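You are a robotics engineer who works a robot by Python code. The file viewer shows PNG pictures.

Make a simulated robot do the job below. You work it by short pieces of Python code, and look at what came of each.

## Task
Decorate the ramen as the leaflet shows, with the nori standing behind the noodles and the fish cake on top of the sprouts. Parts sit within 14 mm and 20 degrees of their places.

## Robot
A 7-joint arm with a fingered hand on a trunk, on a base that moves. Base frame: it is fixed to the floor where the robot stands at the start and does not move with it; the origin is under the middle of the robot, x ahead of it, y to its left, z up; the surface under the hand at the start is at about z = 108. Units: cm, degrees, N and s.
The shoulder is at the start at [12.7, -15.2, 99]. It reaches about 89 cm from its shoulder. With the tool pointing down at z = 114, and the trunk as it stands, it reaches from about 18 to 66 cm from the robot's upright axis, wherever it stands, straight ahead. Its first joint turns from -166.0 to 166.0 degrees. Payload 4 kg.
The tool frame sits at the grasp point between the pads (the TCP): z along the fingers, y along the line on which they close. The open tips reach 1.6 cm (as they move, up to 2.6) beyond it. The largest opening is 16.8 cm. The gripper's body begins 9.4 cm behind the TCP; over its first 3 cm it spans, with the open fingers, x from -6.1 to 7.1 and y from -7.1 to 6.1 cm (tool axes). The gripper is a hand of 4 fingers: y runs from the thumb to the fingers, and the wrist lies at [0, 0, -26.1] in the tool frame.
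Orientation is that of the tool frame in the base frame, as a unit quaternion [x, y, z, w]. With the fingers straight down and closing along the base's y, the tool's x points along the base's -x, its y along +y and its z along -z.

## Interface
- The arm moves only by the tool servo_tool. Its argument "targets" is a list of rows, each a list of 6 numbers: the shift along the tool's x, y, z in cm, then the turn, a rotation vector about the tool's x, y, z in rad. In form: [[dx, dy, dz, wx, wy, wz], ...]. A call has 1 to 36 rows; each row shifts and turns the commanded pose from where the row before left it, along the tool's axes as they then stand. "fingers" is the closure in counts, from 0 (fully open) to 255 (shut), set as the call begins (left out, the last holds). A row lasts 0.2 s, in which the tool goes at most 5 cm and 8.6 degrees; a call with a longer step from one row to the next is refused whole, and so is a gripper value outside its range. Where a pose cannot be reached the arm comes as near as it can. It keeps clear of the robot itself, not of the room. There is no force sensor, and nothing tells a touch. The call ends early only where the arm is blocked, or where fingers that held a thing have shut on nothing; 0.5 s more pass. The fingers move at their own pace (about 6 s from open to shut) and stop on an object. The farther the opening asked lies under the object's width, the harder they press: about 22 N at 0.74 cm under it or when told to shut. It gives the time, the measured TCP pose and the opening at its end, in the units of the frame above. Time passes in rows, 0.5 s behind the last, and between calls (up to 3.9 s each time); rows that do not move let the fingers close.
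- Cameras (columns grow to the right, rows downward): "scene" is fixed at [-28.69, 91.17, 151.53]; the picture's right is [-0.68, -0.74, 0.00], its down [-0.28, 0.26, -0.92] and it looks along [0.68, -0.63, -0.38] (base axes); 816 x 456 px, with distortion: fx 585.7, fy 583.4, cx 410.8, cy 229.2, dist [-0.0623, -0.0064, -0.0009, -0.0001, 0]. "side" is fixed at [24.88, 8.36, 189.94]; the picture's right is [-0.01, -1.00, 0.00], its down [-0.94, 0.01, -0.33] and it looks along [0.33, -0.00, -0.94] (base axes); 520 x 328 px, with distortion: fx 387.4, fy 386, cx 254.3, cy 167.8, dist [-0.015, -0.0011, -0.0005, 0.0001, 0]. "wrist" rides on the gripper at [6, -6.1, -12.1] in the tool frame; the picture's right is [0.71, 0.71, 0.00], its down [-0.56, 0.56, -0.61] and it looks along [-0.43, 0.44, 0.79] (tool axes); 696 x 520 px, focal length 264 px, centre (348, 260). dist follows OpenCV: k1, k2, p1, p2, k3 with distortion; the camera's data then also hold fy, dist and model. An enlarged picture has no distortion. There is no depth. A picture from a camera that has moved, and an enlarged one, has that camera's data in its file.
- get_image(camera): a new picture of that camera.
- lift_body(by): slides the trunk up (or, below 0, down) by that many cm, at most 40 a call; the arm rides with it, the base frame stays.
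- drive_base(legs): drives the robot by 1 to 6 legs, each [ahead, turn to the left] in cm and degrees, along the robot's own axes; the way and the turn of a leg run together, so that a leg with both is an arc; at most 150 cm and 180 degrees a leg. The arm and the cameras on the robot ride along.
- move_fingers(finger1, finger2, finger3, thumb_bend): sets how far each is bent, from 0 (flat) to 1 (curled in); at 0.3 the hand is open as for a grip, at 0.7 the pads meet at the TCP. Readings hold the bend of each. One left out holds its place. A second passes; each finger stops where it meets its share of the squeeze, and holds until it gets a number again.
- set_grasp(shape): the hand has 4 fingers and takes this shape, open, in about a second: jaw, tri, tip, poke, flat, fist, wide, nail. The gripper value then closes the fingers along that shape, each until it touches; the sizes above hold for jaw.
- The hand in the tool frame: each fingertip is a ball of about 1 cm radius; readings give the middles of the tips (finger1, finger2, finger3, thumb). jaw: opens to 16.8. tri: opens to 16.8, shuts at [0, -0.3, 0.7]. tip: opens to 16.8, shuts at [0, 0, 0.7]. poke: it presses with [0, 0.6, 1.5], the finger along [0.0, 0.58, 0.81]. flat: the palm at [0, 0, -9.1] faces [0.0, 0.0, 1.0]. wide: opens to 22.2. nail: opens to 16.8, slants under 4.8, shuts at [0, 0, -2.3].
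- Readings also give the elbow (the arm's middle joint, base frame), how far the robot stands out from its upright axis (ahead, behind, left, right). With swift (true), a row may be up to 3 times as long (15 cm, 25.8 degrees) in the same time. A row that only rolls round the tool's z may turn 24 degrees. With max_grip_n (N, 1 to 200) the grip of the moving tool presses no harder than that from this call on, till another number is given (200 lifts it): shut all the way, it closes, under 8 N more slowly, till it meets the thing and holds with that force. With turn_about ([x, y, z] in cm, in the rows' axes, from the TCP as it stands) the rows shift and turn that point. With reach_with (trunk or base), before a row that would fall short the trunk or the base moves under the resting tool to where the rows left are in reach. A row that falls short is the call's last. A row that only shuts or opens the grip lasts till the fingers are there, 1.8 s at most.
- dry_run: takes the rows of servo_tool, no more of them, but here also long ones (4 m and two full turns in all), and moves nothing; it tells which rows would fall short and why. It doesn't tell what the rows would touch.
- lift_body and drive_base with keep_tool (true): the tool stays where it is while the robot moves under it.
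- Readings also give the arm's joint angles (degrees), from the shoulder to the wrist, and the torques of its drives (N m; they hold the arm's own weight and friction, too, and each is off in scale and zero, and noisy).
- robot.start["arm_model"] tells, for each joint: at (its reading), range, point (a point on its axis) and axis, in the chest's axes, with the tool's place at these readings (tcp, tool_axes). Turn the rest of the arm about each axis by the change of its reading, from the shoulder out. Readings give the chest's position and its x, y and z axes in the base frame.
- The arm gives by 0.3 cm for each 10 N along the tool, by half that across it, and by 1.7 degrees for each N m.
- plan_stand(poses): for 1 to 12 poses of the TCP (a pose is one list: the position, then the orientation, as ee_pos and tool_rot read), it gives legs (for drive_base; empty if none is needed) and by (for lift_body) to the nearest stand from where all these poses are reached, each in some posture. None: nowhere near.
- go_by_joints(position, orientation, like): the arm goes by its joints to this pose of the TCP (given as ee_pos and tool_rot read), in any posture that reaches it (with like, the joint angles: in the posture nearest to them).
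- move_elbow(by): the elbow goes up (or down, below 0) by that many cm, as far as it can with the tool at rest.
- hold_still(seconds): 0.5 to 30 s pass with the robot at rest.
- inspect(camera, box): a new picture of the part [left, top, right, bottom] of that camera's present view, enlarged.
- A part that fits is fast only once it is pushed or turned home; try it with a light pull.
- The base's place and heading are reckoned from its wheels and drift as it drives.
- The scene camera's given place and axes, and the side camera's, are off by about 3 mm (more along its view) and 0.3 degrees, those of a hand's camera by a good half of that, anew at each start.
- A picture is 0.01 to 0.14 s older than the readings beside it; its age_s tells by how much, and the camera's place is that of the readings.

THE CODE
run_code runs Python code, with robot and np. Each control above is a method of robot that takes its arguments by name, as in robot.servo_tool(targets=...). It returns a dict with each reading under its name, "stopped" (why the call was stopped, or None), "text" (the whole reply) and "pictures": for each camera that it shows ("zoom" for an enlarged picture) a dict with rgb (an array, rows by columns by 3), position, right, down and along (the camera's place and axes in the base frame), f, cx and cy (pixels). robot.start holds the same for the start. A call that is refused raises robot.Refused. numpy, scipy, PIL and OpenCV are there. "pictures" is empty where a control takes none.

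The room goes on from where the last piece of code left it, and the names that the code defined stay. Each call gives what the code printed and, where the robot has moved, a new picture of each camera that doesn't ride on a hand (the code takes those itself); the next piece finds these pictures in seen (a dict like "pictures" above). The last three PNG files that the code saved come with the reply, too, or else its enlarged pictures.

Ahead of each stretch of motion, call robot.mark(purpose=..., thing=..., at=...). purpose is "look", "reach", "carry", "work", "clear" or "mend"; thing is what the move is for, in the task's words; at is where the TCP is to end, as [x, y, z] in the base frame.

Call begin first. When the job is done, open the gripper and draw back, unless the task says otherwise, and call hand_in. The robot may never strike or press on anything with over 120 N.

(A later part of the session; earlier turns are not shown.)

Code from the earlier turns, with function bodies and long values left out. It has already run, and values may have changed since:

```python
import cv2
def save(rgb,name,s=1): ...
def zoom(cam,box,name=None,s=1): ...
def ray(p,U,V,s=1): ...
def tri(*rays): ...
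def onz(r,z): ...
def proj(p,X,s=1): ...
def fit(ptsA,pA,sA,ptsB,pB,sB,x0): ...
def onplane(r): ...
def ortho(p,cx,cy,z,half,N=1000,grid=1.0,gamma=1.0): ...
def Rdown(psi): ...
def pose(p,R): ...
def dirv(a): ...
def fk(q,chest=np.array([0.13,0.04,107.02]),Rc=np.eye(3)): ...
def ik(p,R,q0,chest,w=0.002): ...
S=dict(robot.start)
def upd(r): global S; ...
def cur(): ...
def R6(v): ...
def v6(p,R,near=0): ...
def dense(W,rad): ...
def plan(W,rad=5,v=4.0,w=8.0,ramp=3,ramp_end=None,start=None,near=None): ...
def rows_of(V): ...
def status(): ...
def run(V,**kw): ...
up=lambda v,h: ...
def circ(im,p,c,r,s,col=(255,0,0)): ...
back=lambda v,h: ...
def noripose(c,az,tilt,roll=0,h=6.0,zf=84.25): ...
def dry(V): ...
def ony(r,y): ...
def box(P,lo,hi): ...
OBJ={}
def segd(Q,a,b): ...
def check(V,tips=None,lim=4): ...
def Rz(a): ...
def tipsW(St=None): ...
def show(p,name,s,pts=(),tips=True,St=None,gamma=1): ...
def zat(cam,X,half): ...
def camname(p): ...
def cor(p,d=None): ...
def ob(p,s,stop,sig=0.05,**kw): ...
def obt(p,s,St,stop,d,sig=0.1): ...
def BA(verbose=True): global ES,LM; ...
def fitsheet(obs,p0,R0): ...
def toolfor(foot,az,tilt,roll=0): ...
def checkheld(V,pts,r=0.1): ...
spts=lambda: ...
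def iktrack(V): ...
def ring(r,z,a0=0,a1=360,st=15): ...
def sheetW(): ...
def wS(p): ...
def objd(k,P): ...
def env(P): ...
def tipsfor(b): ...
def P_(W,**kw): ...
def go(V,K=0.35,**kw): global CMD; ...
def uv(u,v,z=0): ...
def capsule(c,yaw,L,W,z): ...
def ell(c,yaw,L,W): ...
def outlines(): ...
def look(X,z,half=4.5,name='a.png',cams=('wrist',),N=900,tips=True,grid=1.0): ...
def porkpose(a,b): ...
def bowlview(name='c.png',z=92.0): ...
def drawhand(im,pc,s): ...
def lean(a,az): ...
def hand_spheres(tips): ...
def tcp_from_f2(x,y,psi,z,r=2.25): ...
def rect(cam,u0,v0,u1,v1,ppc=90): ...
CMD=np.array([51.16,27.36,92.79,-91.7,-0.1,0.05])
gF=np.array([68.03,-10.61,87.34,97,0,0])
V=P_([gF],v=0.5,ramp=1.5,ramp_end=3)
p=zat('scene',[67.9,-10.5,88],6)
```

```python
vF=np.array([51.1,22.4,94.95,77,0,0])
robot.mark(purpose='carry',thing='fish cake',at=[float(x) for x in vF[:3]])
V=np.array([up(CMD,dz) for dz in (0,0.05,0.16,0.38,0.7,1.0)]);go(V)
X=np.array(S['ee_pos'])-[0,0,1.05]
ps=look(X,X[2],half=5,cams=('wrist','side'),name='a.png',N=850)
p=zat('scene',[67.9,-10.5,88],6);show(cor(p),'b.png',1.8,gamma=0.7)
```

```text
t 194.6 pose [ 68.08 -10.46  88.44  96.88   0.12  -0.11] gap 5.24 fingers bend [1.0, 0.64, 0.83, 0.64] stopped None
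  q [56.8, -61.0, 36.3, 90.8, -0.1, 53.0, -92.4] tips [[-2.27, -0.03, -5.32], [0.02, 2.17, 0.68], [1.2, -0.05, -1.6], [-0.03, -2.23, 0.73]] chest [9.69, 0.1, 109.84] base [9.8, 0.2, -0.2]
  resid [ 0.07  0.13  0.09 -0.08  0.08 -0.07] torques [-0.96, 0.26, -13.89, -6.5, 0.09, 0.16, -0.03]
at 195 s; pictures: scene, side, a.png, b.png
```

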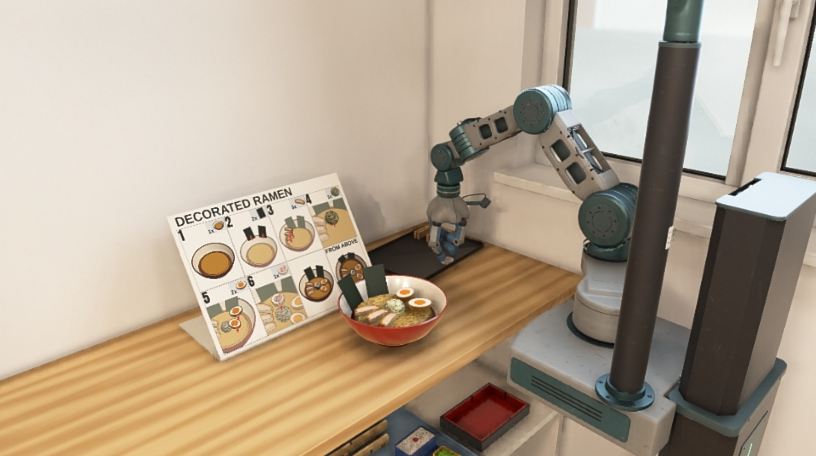

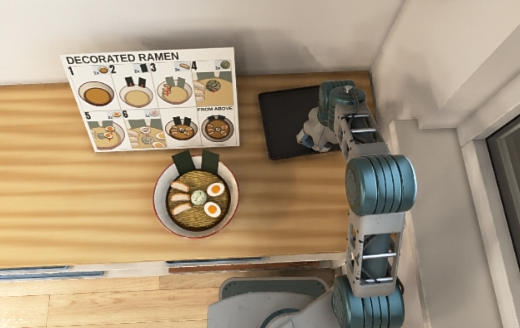

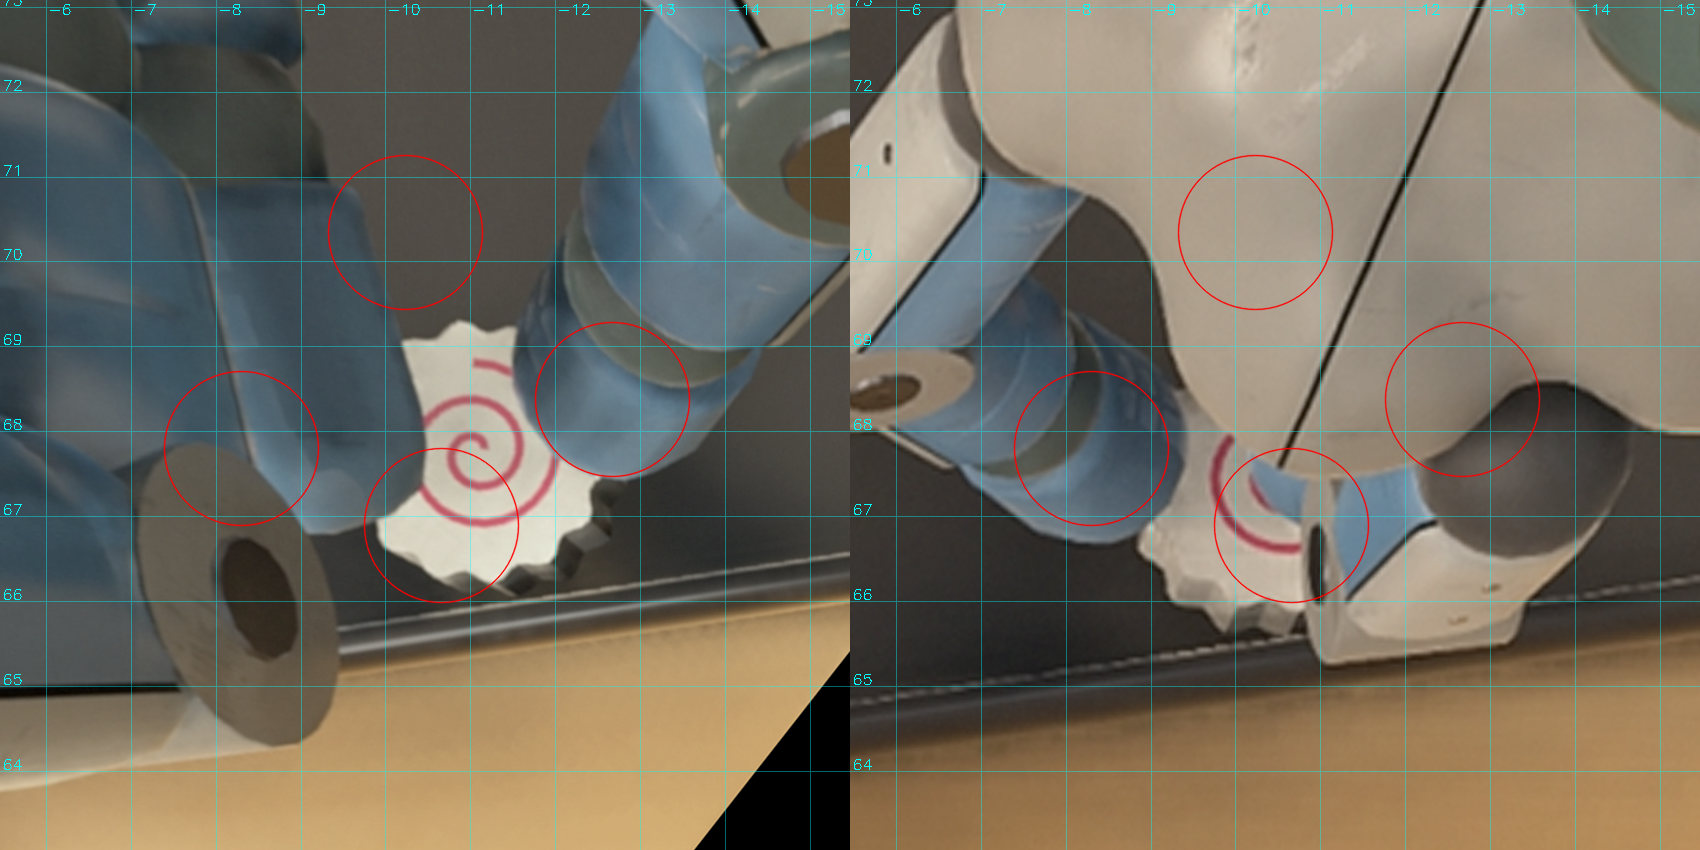

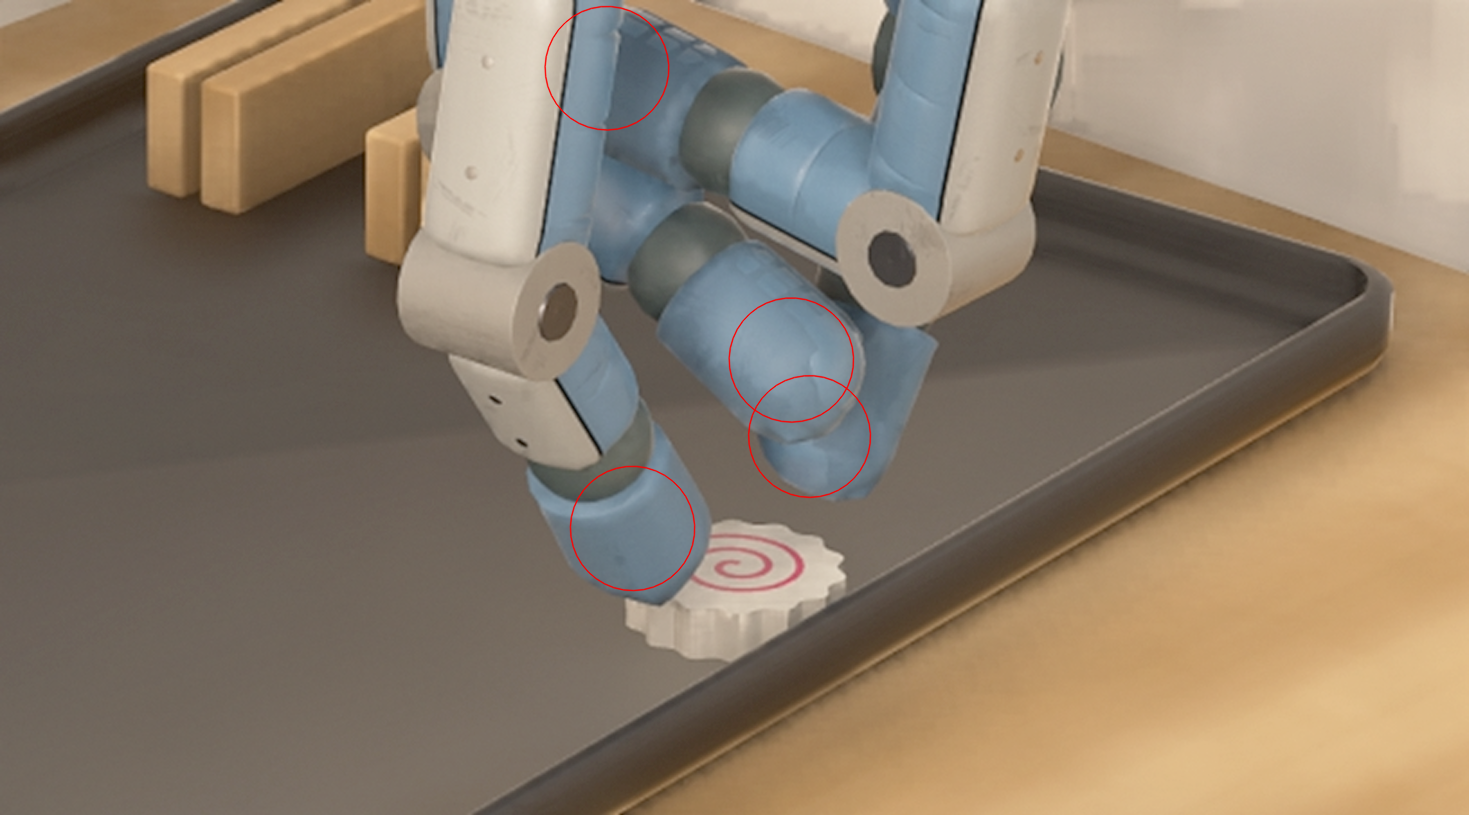

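```python
gF=np.array([CMD[0]+0.05,CMD[1]-0.19,87.24,97,0,0]);print(CMD,gF)
robot.mark(purpose='mend',thing='fish cake',at=[float(x) for x in gF[:3]])
upd(robot.move_fingers(finger2=0.627,thumb_bend=0.628));status()
def thumbpic():
    return zoom('wrist',[255,160,375,250])['rgb'].astype(np.uint8)
T0=thumbpic();p0=zat('scene',[67.9,-10.5,88],6)
V=P_([gF+[0,0,0.7,0,0,0],gF],v=0.4,ramp=1.5,ramp_end=3,rad=0.2);go(V)
T1=thumbpic();p1=zat('scene',[67.9,-10.5,88],6)
save(np.hstack([T0,T1]),'c.png')
ps=look([67.9,-10.5,86.36],86.36,half=5,cams=('wrist','side'),name='a.png',N=850)
show(cor(p1),'b.png',1.8,gamma=0.7)
```

```text
[ 68.04 -10.54  88.38  96.93   0.07  -0.06] [ 68.09 -10.73  87.24  97.     0.     0.  ]
t 195.5 pose [ 68.09 -10.46  88.42  96.88   0.12  -0.11] gap 5.41 fingers bend [1.0, 0.62, 0.83, 0.62] stopped None
  q [56.7, -61.0, 36.4, 90.8, -0.1, 53.0, -92.4] tips [[-2.27, -0.03, -5.32], [0.06, 2.63, 0.71], [1.2, -0.05, -1.6], [0.05, -2.56, 0.73]] chest [9.7, 0.1, 109.84] base [9.8, 0.2, -0.2]
t 196.8 pose [ 68.16 -10.81  87.07  96.88   0.12  -0.11] gap 5.41 fingers bend [1.0, 0.62, 0.83, 0.62] stopped None
  q [56.8, -60.8, 37.8, 91.0, -0.1, 51.3, -92.6] tips [[-2.27, -0.03, -5.32], [0.06, 2.63, 0.71], [1.2, -0.05, -1.6], [0.05, -2.56, 0.73]] chest [9.7, 0.1, 109.84] base [9.8, 0.2, -0.2]
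  resid [ 0.07 -0.08 -0.17 -0.12  0.12 -0.11] torques [-0.34, -0.08, -13.95, -5.91, 0.1, -0.02, 0.01]
at 197 s; pictures: scene, side, c.png, a.png, b.png
```

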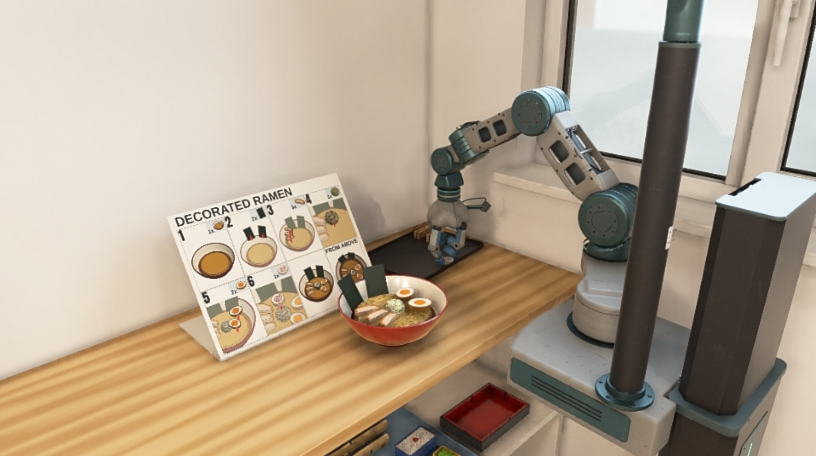

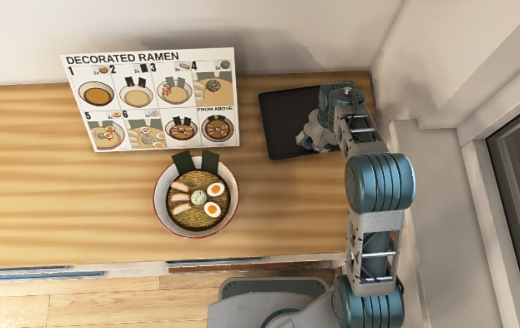

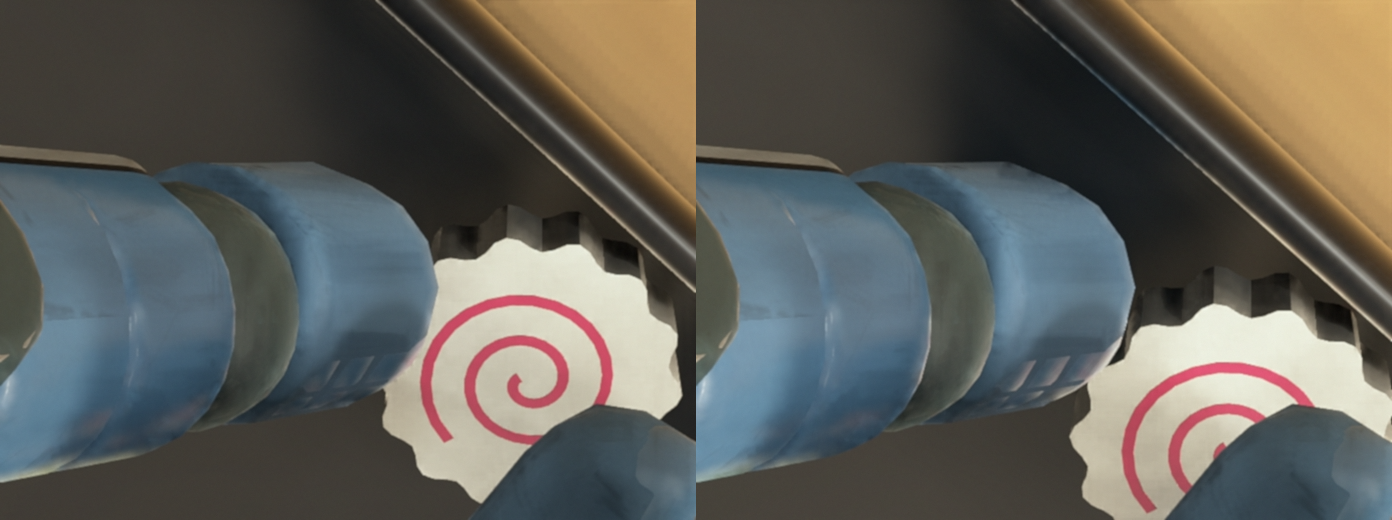

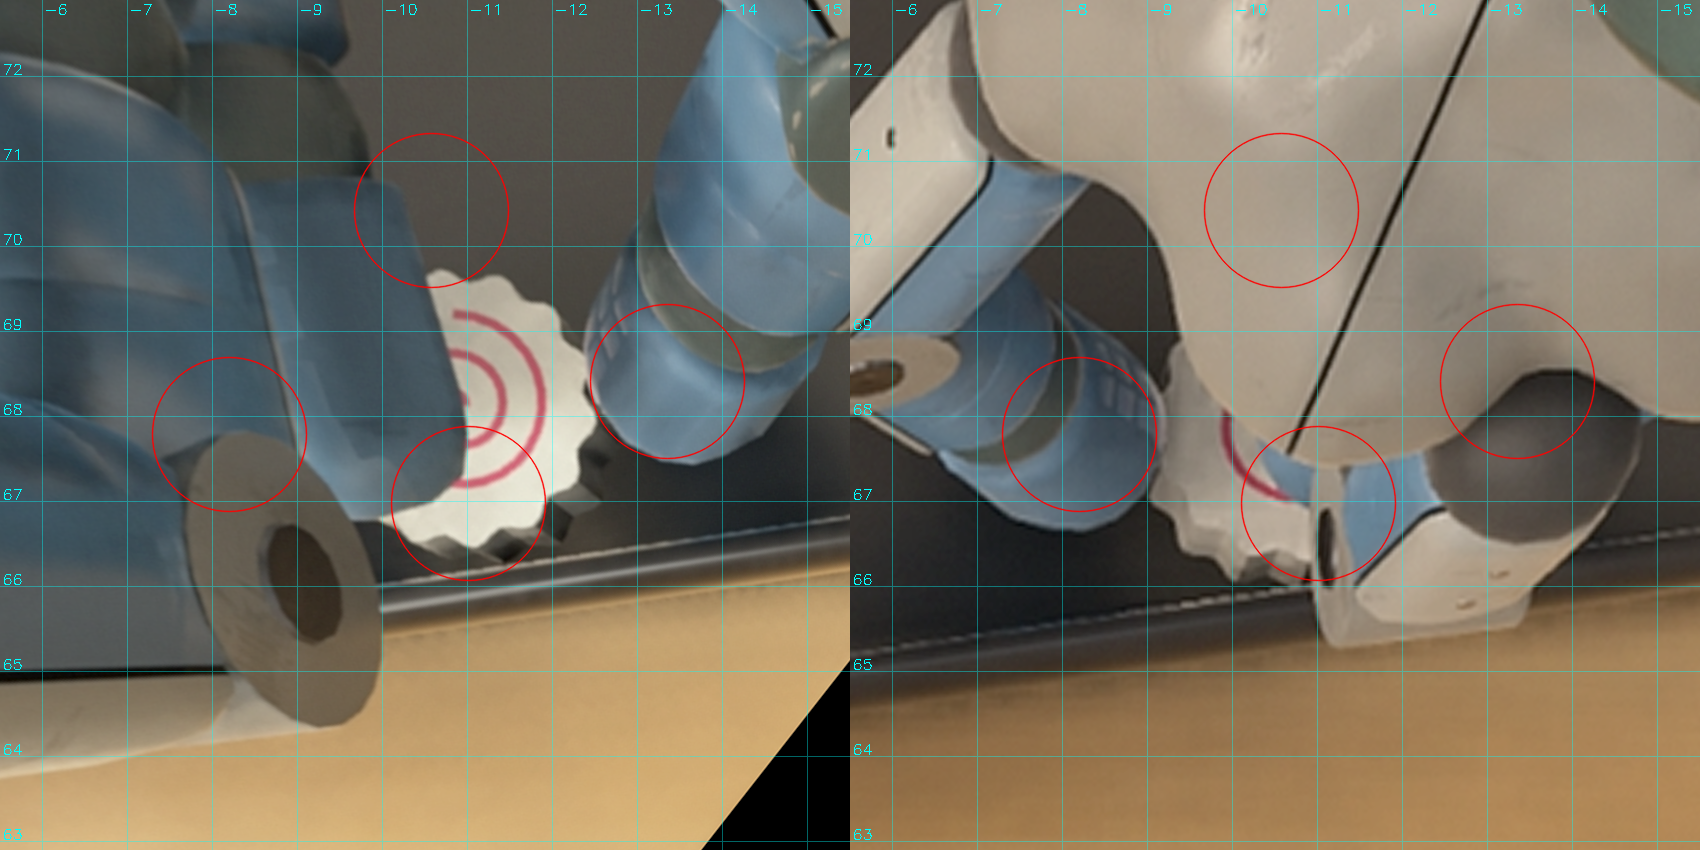

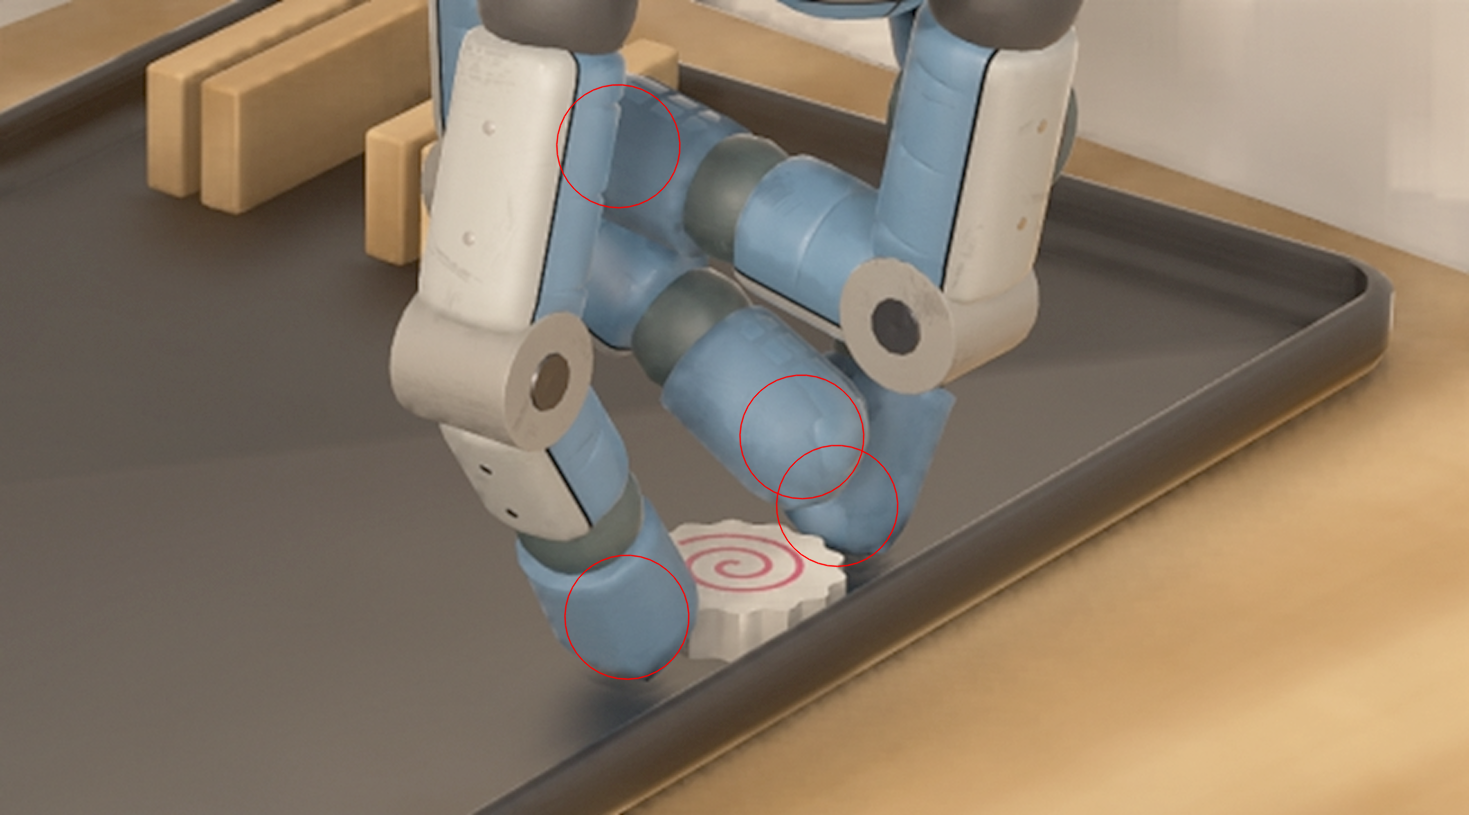

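```python
status()
print(CMD, gF, vF)
import inspect as _i
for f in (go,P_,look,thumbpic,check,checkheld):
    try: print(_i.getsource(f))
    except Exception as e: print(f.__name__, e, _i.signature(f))
look([68.1,-10.7],86.3,half=5,name='f0.png')
```

```text
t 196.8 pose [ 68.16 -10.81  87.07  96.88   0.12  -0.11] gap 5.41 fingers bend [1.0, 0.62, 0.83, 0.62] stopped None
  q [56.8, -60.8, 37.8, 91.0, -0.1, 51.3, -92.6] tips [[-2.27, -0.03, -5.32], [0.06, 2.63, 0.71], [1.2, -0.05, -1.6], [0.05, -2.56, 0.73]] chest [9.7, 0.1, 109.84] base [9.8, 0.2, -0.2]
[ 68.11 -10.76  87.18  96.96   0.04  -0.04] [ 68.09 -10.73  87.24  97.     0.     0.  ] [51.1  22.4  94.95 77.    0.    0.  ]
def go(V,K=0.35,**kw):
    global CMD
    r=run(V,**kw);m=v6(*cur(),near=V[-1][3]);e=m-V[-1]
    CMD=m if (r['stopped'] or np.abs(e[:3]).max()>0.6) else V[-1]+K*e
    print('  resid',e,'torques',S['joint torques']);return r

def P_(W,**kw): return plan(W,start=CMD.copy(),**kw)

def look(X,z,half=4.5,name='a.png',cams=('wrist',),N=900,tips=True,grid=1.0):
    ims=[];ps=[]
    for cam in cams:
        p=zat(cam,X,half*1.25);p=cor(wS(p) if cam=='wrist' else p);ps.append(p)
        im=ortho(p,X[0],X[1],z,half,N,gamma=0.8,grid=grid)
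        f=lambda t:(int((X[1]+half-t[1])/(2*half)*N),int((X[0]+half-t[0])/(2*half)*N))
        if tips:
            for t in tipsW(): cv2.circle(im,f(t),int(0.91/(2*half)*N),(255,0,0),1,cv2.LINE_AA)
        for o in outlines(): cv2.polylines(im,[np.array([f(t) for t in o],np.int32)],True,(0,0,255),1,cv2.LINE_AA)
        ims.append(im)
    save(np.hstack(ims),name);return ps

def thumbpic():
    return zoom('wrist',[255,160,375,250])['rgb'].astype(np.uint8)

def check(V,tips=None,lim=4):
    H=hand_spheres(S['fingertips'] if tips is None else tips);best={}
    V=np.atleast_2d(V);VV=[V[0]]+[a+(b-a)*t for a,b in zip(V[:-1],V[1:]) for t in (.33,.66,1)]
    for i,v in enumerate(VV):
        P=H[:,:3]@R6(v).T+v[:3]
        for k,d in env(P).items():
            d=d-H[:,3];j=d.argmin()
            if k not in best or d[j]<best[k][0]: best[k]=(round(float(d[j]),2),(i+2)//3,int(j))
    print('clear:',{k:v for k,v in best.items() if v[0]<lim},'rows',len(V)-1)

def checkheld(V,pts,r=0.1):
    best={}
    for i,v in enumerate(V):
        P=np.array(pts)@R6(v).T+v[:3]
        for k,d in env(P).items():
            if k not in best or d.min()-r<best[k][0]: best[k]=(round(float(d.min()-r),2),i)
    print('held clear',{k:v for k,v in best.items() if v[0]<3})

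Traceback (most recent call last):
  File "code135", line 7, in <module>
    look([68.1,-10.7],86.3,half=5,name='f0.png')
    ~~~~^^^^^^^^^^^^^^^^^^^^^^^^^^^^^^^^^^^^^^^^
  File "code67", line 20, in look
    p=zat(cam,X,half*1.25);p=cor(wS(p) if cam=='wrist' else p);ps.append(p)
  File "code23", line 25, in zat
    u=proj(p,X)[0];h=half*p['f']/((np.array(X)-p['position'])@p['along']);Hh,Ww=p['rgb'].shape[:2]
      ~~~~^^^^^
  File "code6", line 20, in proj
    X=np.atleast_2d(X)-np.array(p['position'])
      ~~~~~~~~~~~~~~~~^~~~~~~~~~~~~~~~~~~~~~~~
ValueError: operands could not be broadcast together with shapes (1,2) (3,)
at 197 s; pictures: none, as the robot has not moved
```

```python
ps=look([68.1,-10.7,86.3],86.3,half=4.5,cams=('wrist','side'),name='f0.png',N=800)
p=robot.get_image(camera='wrist')['pictures']['wrist'];save(p['rgb'],'w.png')
print(tipsW())
p=zat('scene',[68.1,-10.7,86.3],7);show(p,'sc.png',1)
```

```text
[[ 70.43 -10.58  92.39]
 [ 67.78  -8.2   86.37]
 [ 66.98 -11.01  88.67]
 [ 68.42 -13.36  86.33]]
at 197 s; pictures: f0.png, w.png, sc.png
```

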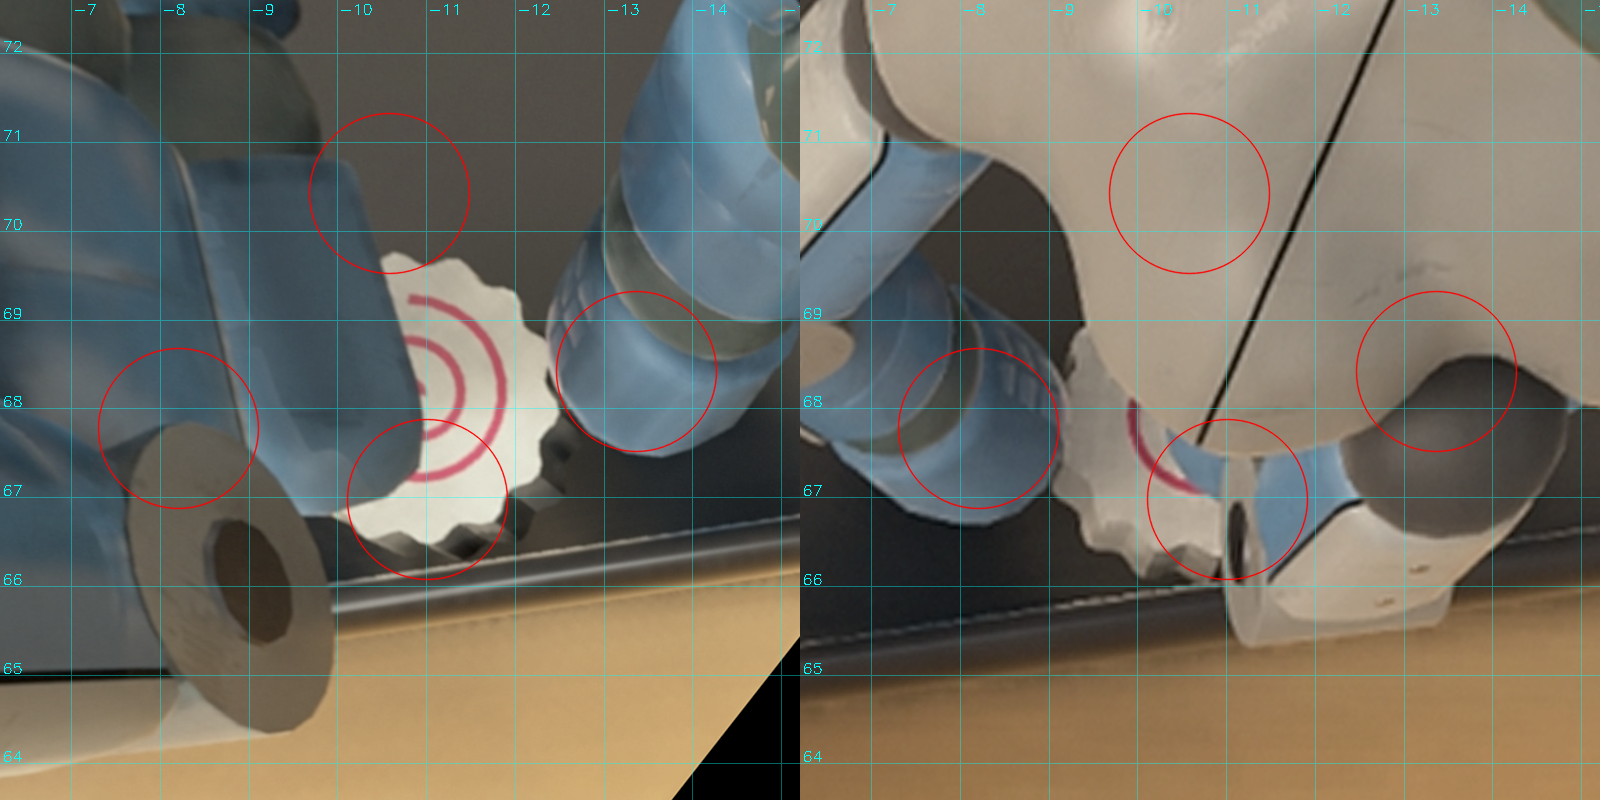

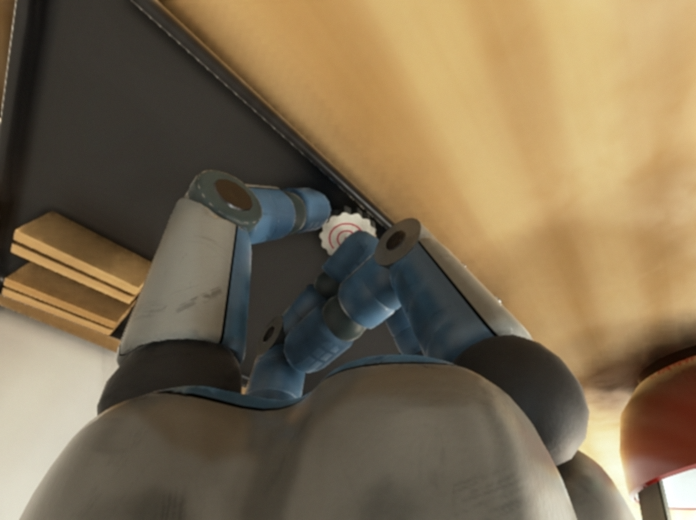

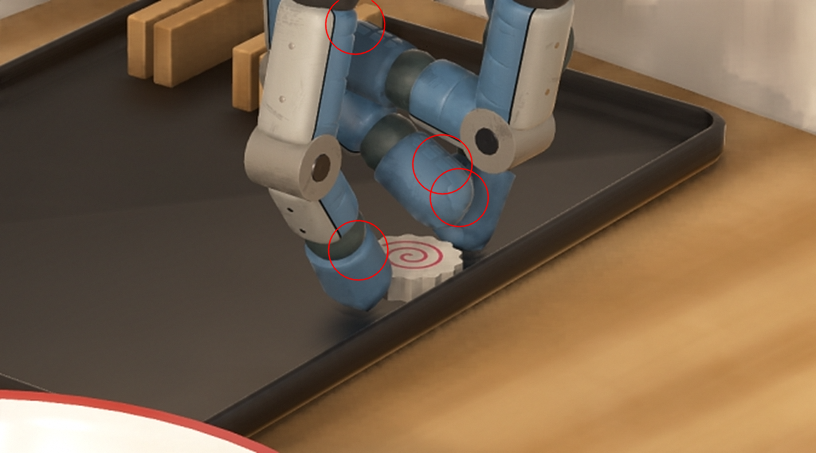

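```python
p=zat('scene',[67.9,-9.8,85.9],3.5);print(p['rgb'].shape)
im=(255*(p['rgb']/255.)**0.6).astype(np.uint8);im=cv2.resize(im,None,fx=2,fy=2,interpolation=cv2.INTER_CUBIC);save(im,'sc.png')
```

```text
(453, 816, 3)
at 197 s; pictures: sc.png
```

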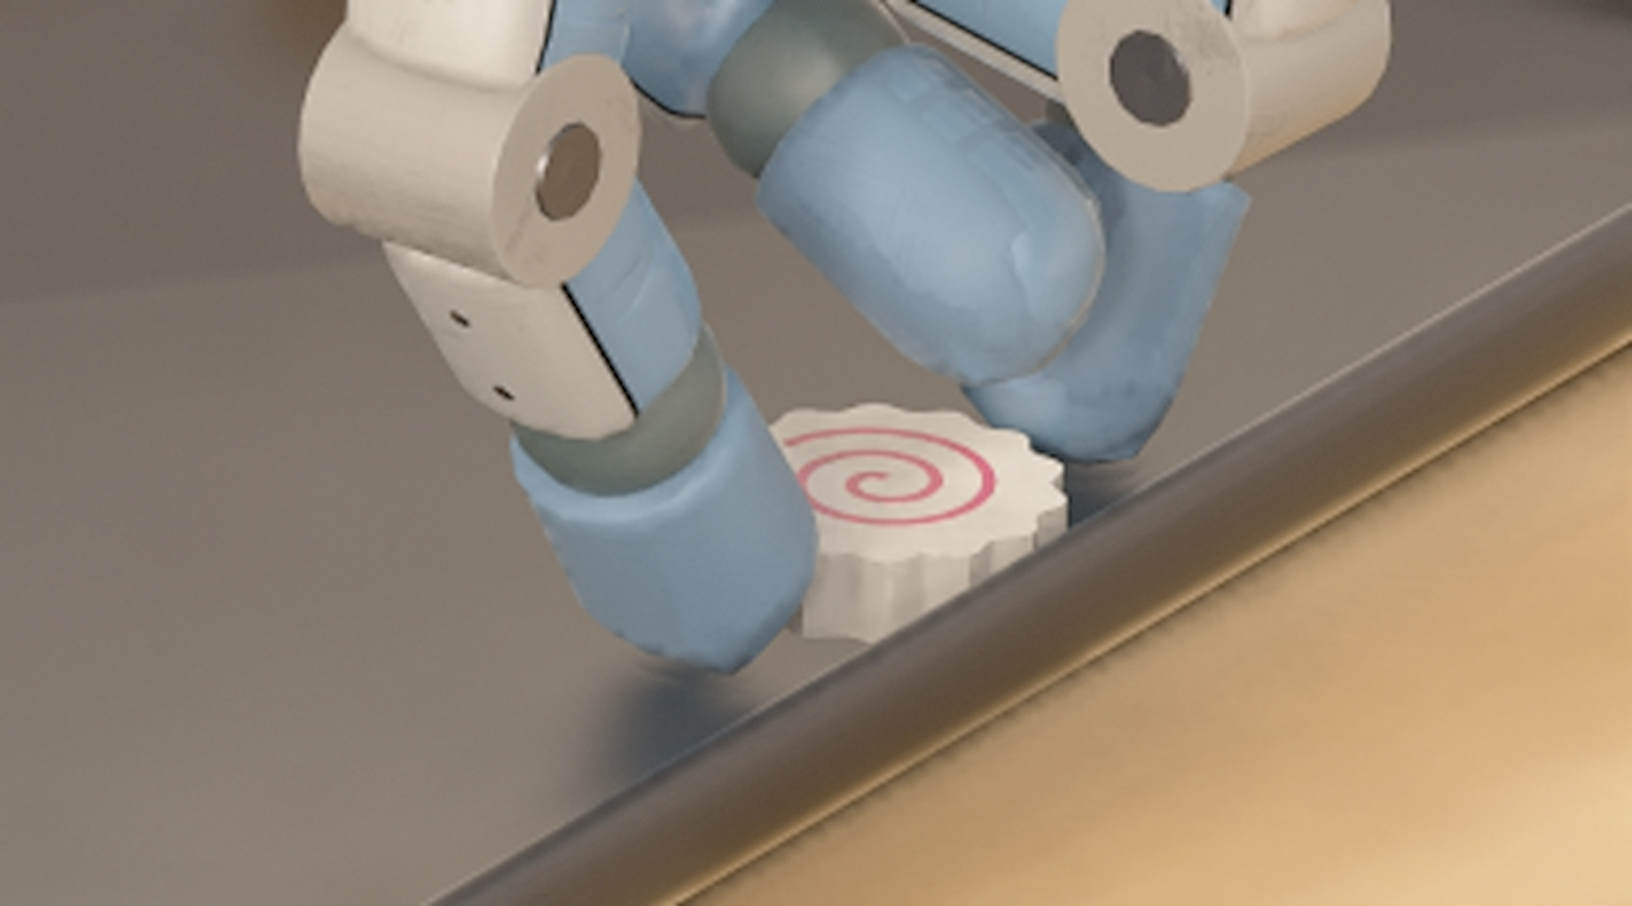

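```python
T1=thumbpic()
g=CMD.copy();g[2]-=0.09
robot.mark(purpose='mend',thing='fish cake',at=[float(x) for x in g[:3]])
r=go(np.array([CMD,g]),K=0.0)
T2=thumbpic()
def flow(A,B,box):
    a=cv2.cvtColor(A,cv2.COLOR_RGB2GRAY).astype(np.float32);b=cv2.cvtColor(B,cv2.COLOR_RGB2GRAY).astype(np.float32)
    x0,y0,x1,y1=box
    res=cv2.matchTemplate(b[y0-12:y1+12,x0-12:x1+12],a[y0:y1,x0:x1],cv2.TM_CCOEFF_NORMED)
    _,m,_,l=cv2.minMaxLoc(res);return l[0]-12,l[1]-12,round(m,3)
print(T1.shape)
save(np.vstack([T1,T2]),'th.png')
save(np.dstack([cv2.cvtColor(T1,cv2.COLOR_RGB2GRAY),cv2.cvtColor(T2,cv2.COLOR_RGB2GRAY),cv2.cvtColor(T2,cv2.COLOR_RGB2GRAY)]),'th2.png')
p=zat('scene',[67.9,-9.8,85.9],3.5)
im=(255*(p['rgb']/255.)**0.6).astype(np.uint8);im=cv2.resize(im,None,fx=2,fy=2,interpolation=cv2.INTER_CUBIC);save(im,'sc.png')
```

```text
t 197.2 pose [ 68.17 -10.82  87.03  96.88   0.12  -0.11] gap 5.38 fingers bend [1.0, 0.62, 0.83, 0.62] stopped None
  q [56.8, -60.8, 37.8, 91.0, -0.1, 51.2, -92.6] tips [[-2.27, -0.03, -5.32], [0.06, 2.63, 0.71], [1.2, -0.05, -1.6], [0.05, -2.56, 0.73]] chest [9.69, 0.1, 109.84] base [9.8, 0.2, -0.2]
  resid [ 0.06 -0.06 -0.06 -0.08  0.08 -0.07] torques [-0.37, -0.27, -13.07, -5.48, 0.11, -0.09, -0.01]
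(520, 696, 3)
at 197 s; pictures: scene, side, th.png, th2.png, sc.png
```

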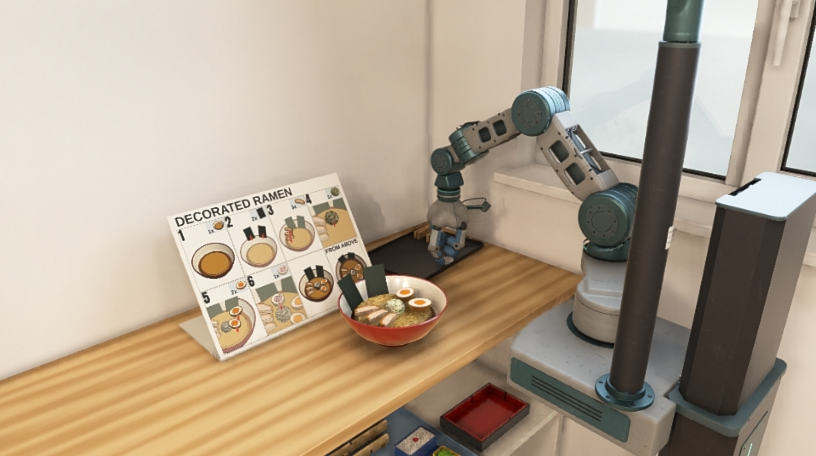

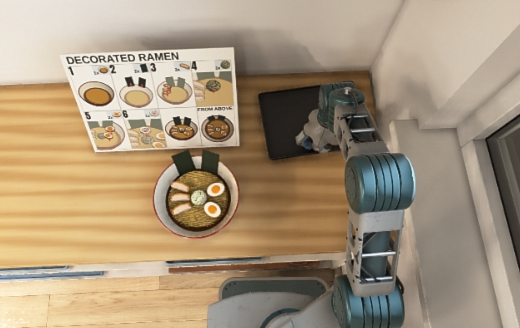

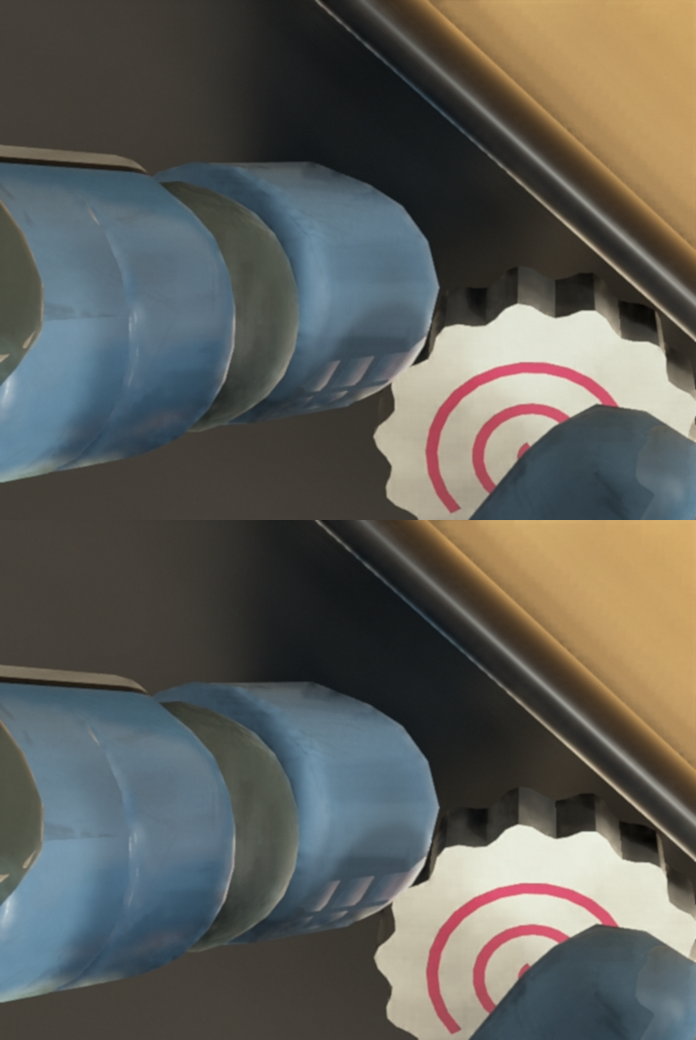

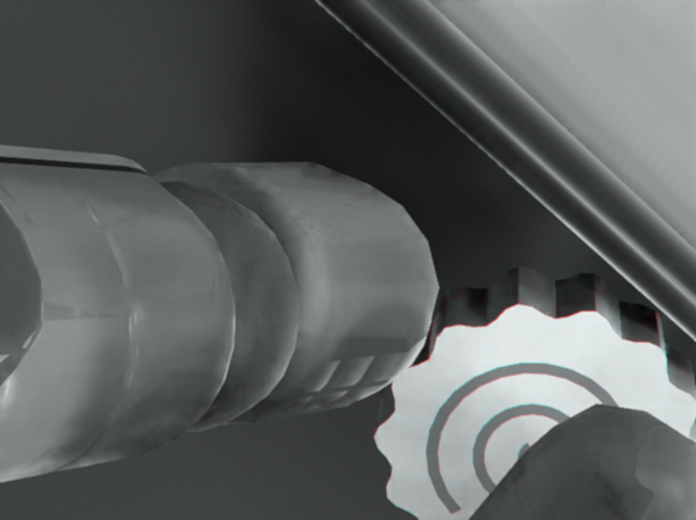

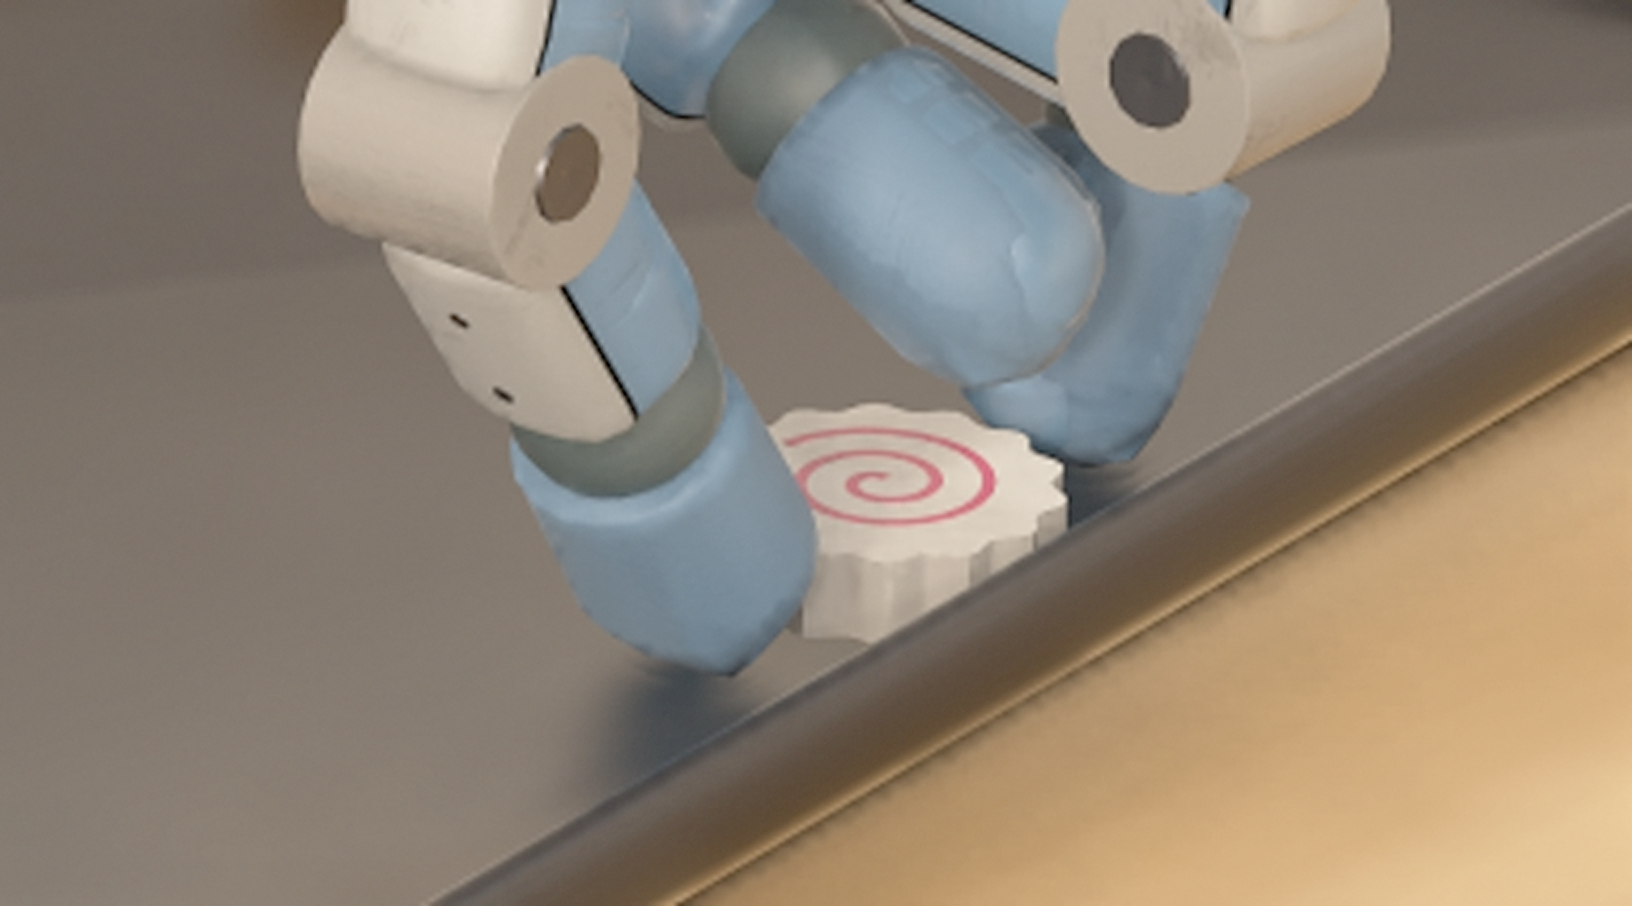

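```python
r=upd(robot.move_fingers(finger2=0.658,thumb_bend=0.652));status();print(r['text'][:600])
T3=thumbpic()
save(np.vstack([T2,T3]),'th.png')
p=zat('scene',[67.9,-9.8,85.9],3.5)
im=(255*(p['rgb']/255.)**0.6).astype(np.uint8);im=cv2.resize(im,None,fx=2,fy=2,interpolation=cv2.INTER_CUBIC);save(im,'sc.png')
```

```text
t 198.5 pose [ 68.11 -10.79  87.31  97.22   0.12  -0.11] gap 5.13 fingers bend [1.0, 0.62, 0.83, 0.65] stopped None
  q [56.8, -60.8, 37.7, 91.0, -0.1, 51.3, -93.1] tips [[-2.27, -0.03, -5.32], [0.07, 2.59, 0.76], [1.2, -0.05, -1.6], [-0.09, -1.94, 0.63]] chest [9.67, 0.1, 109.85] base [9.8, 0.2, -0.2]
time_s: 198.5
ee_pos: [68.11, -10.79, 87.31]
tool_rot: [-0.063, 0.998, 0.001, -0.001]
finger_gap: 5.13
shape: fingers
bend: [1.0, 0.62, 0.83, 0.65]
fingertips: [[-2.27, -0.03, -5.32], [0.07, 2.59, 0.76], [1.2, -0.05, -1.6], [-0.09, -1.94, 0.63]]
joint angles: [56.8, -60.8, 37.7, 91.0, -0.1, 51.3, -93.1]
joint torques: [-0.66, -0.24, -12.4, -5.25, -0.4, 0.14, 0.02]
elbow: [43.56, -12.49, 128.49]
trunk travel left (down, up): [-58.3, 0.7]
robot x, y, heading: [9.8, 0.2, -0.2]
stands out: [64.4, 25.5, 26.7, 26.7]
chest position: [9.67, 0.1, 109.85]
chest axes: [[1.0, 0.0003, 0.0003], [-0.0003, 1.
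at 199 s; pictures: scene, side, th.png, sc.png
```

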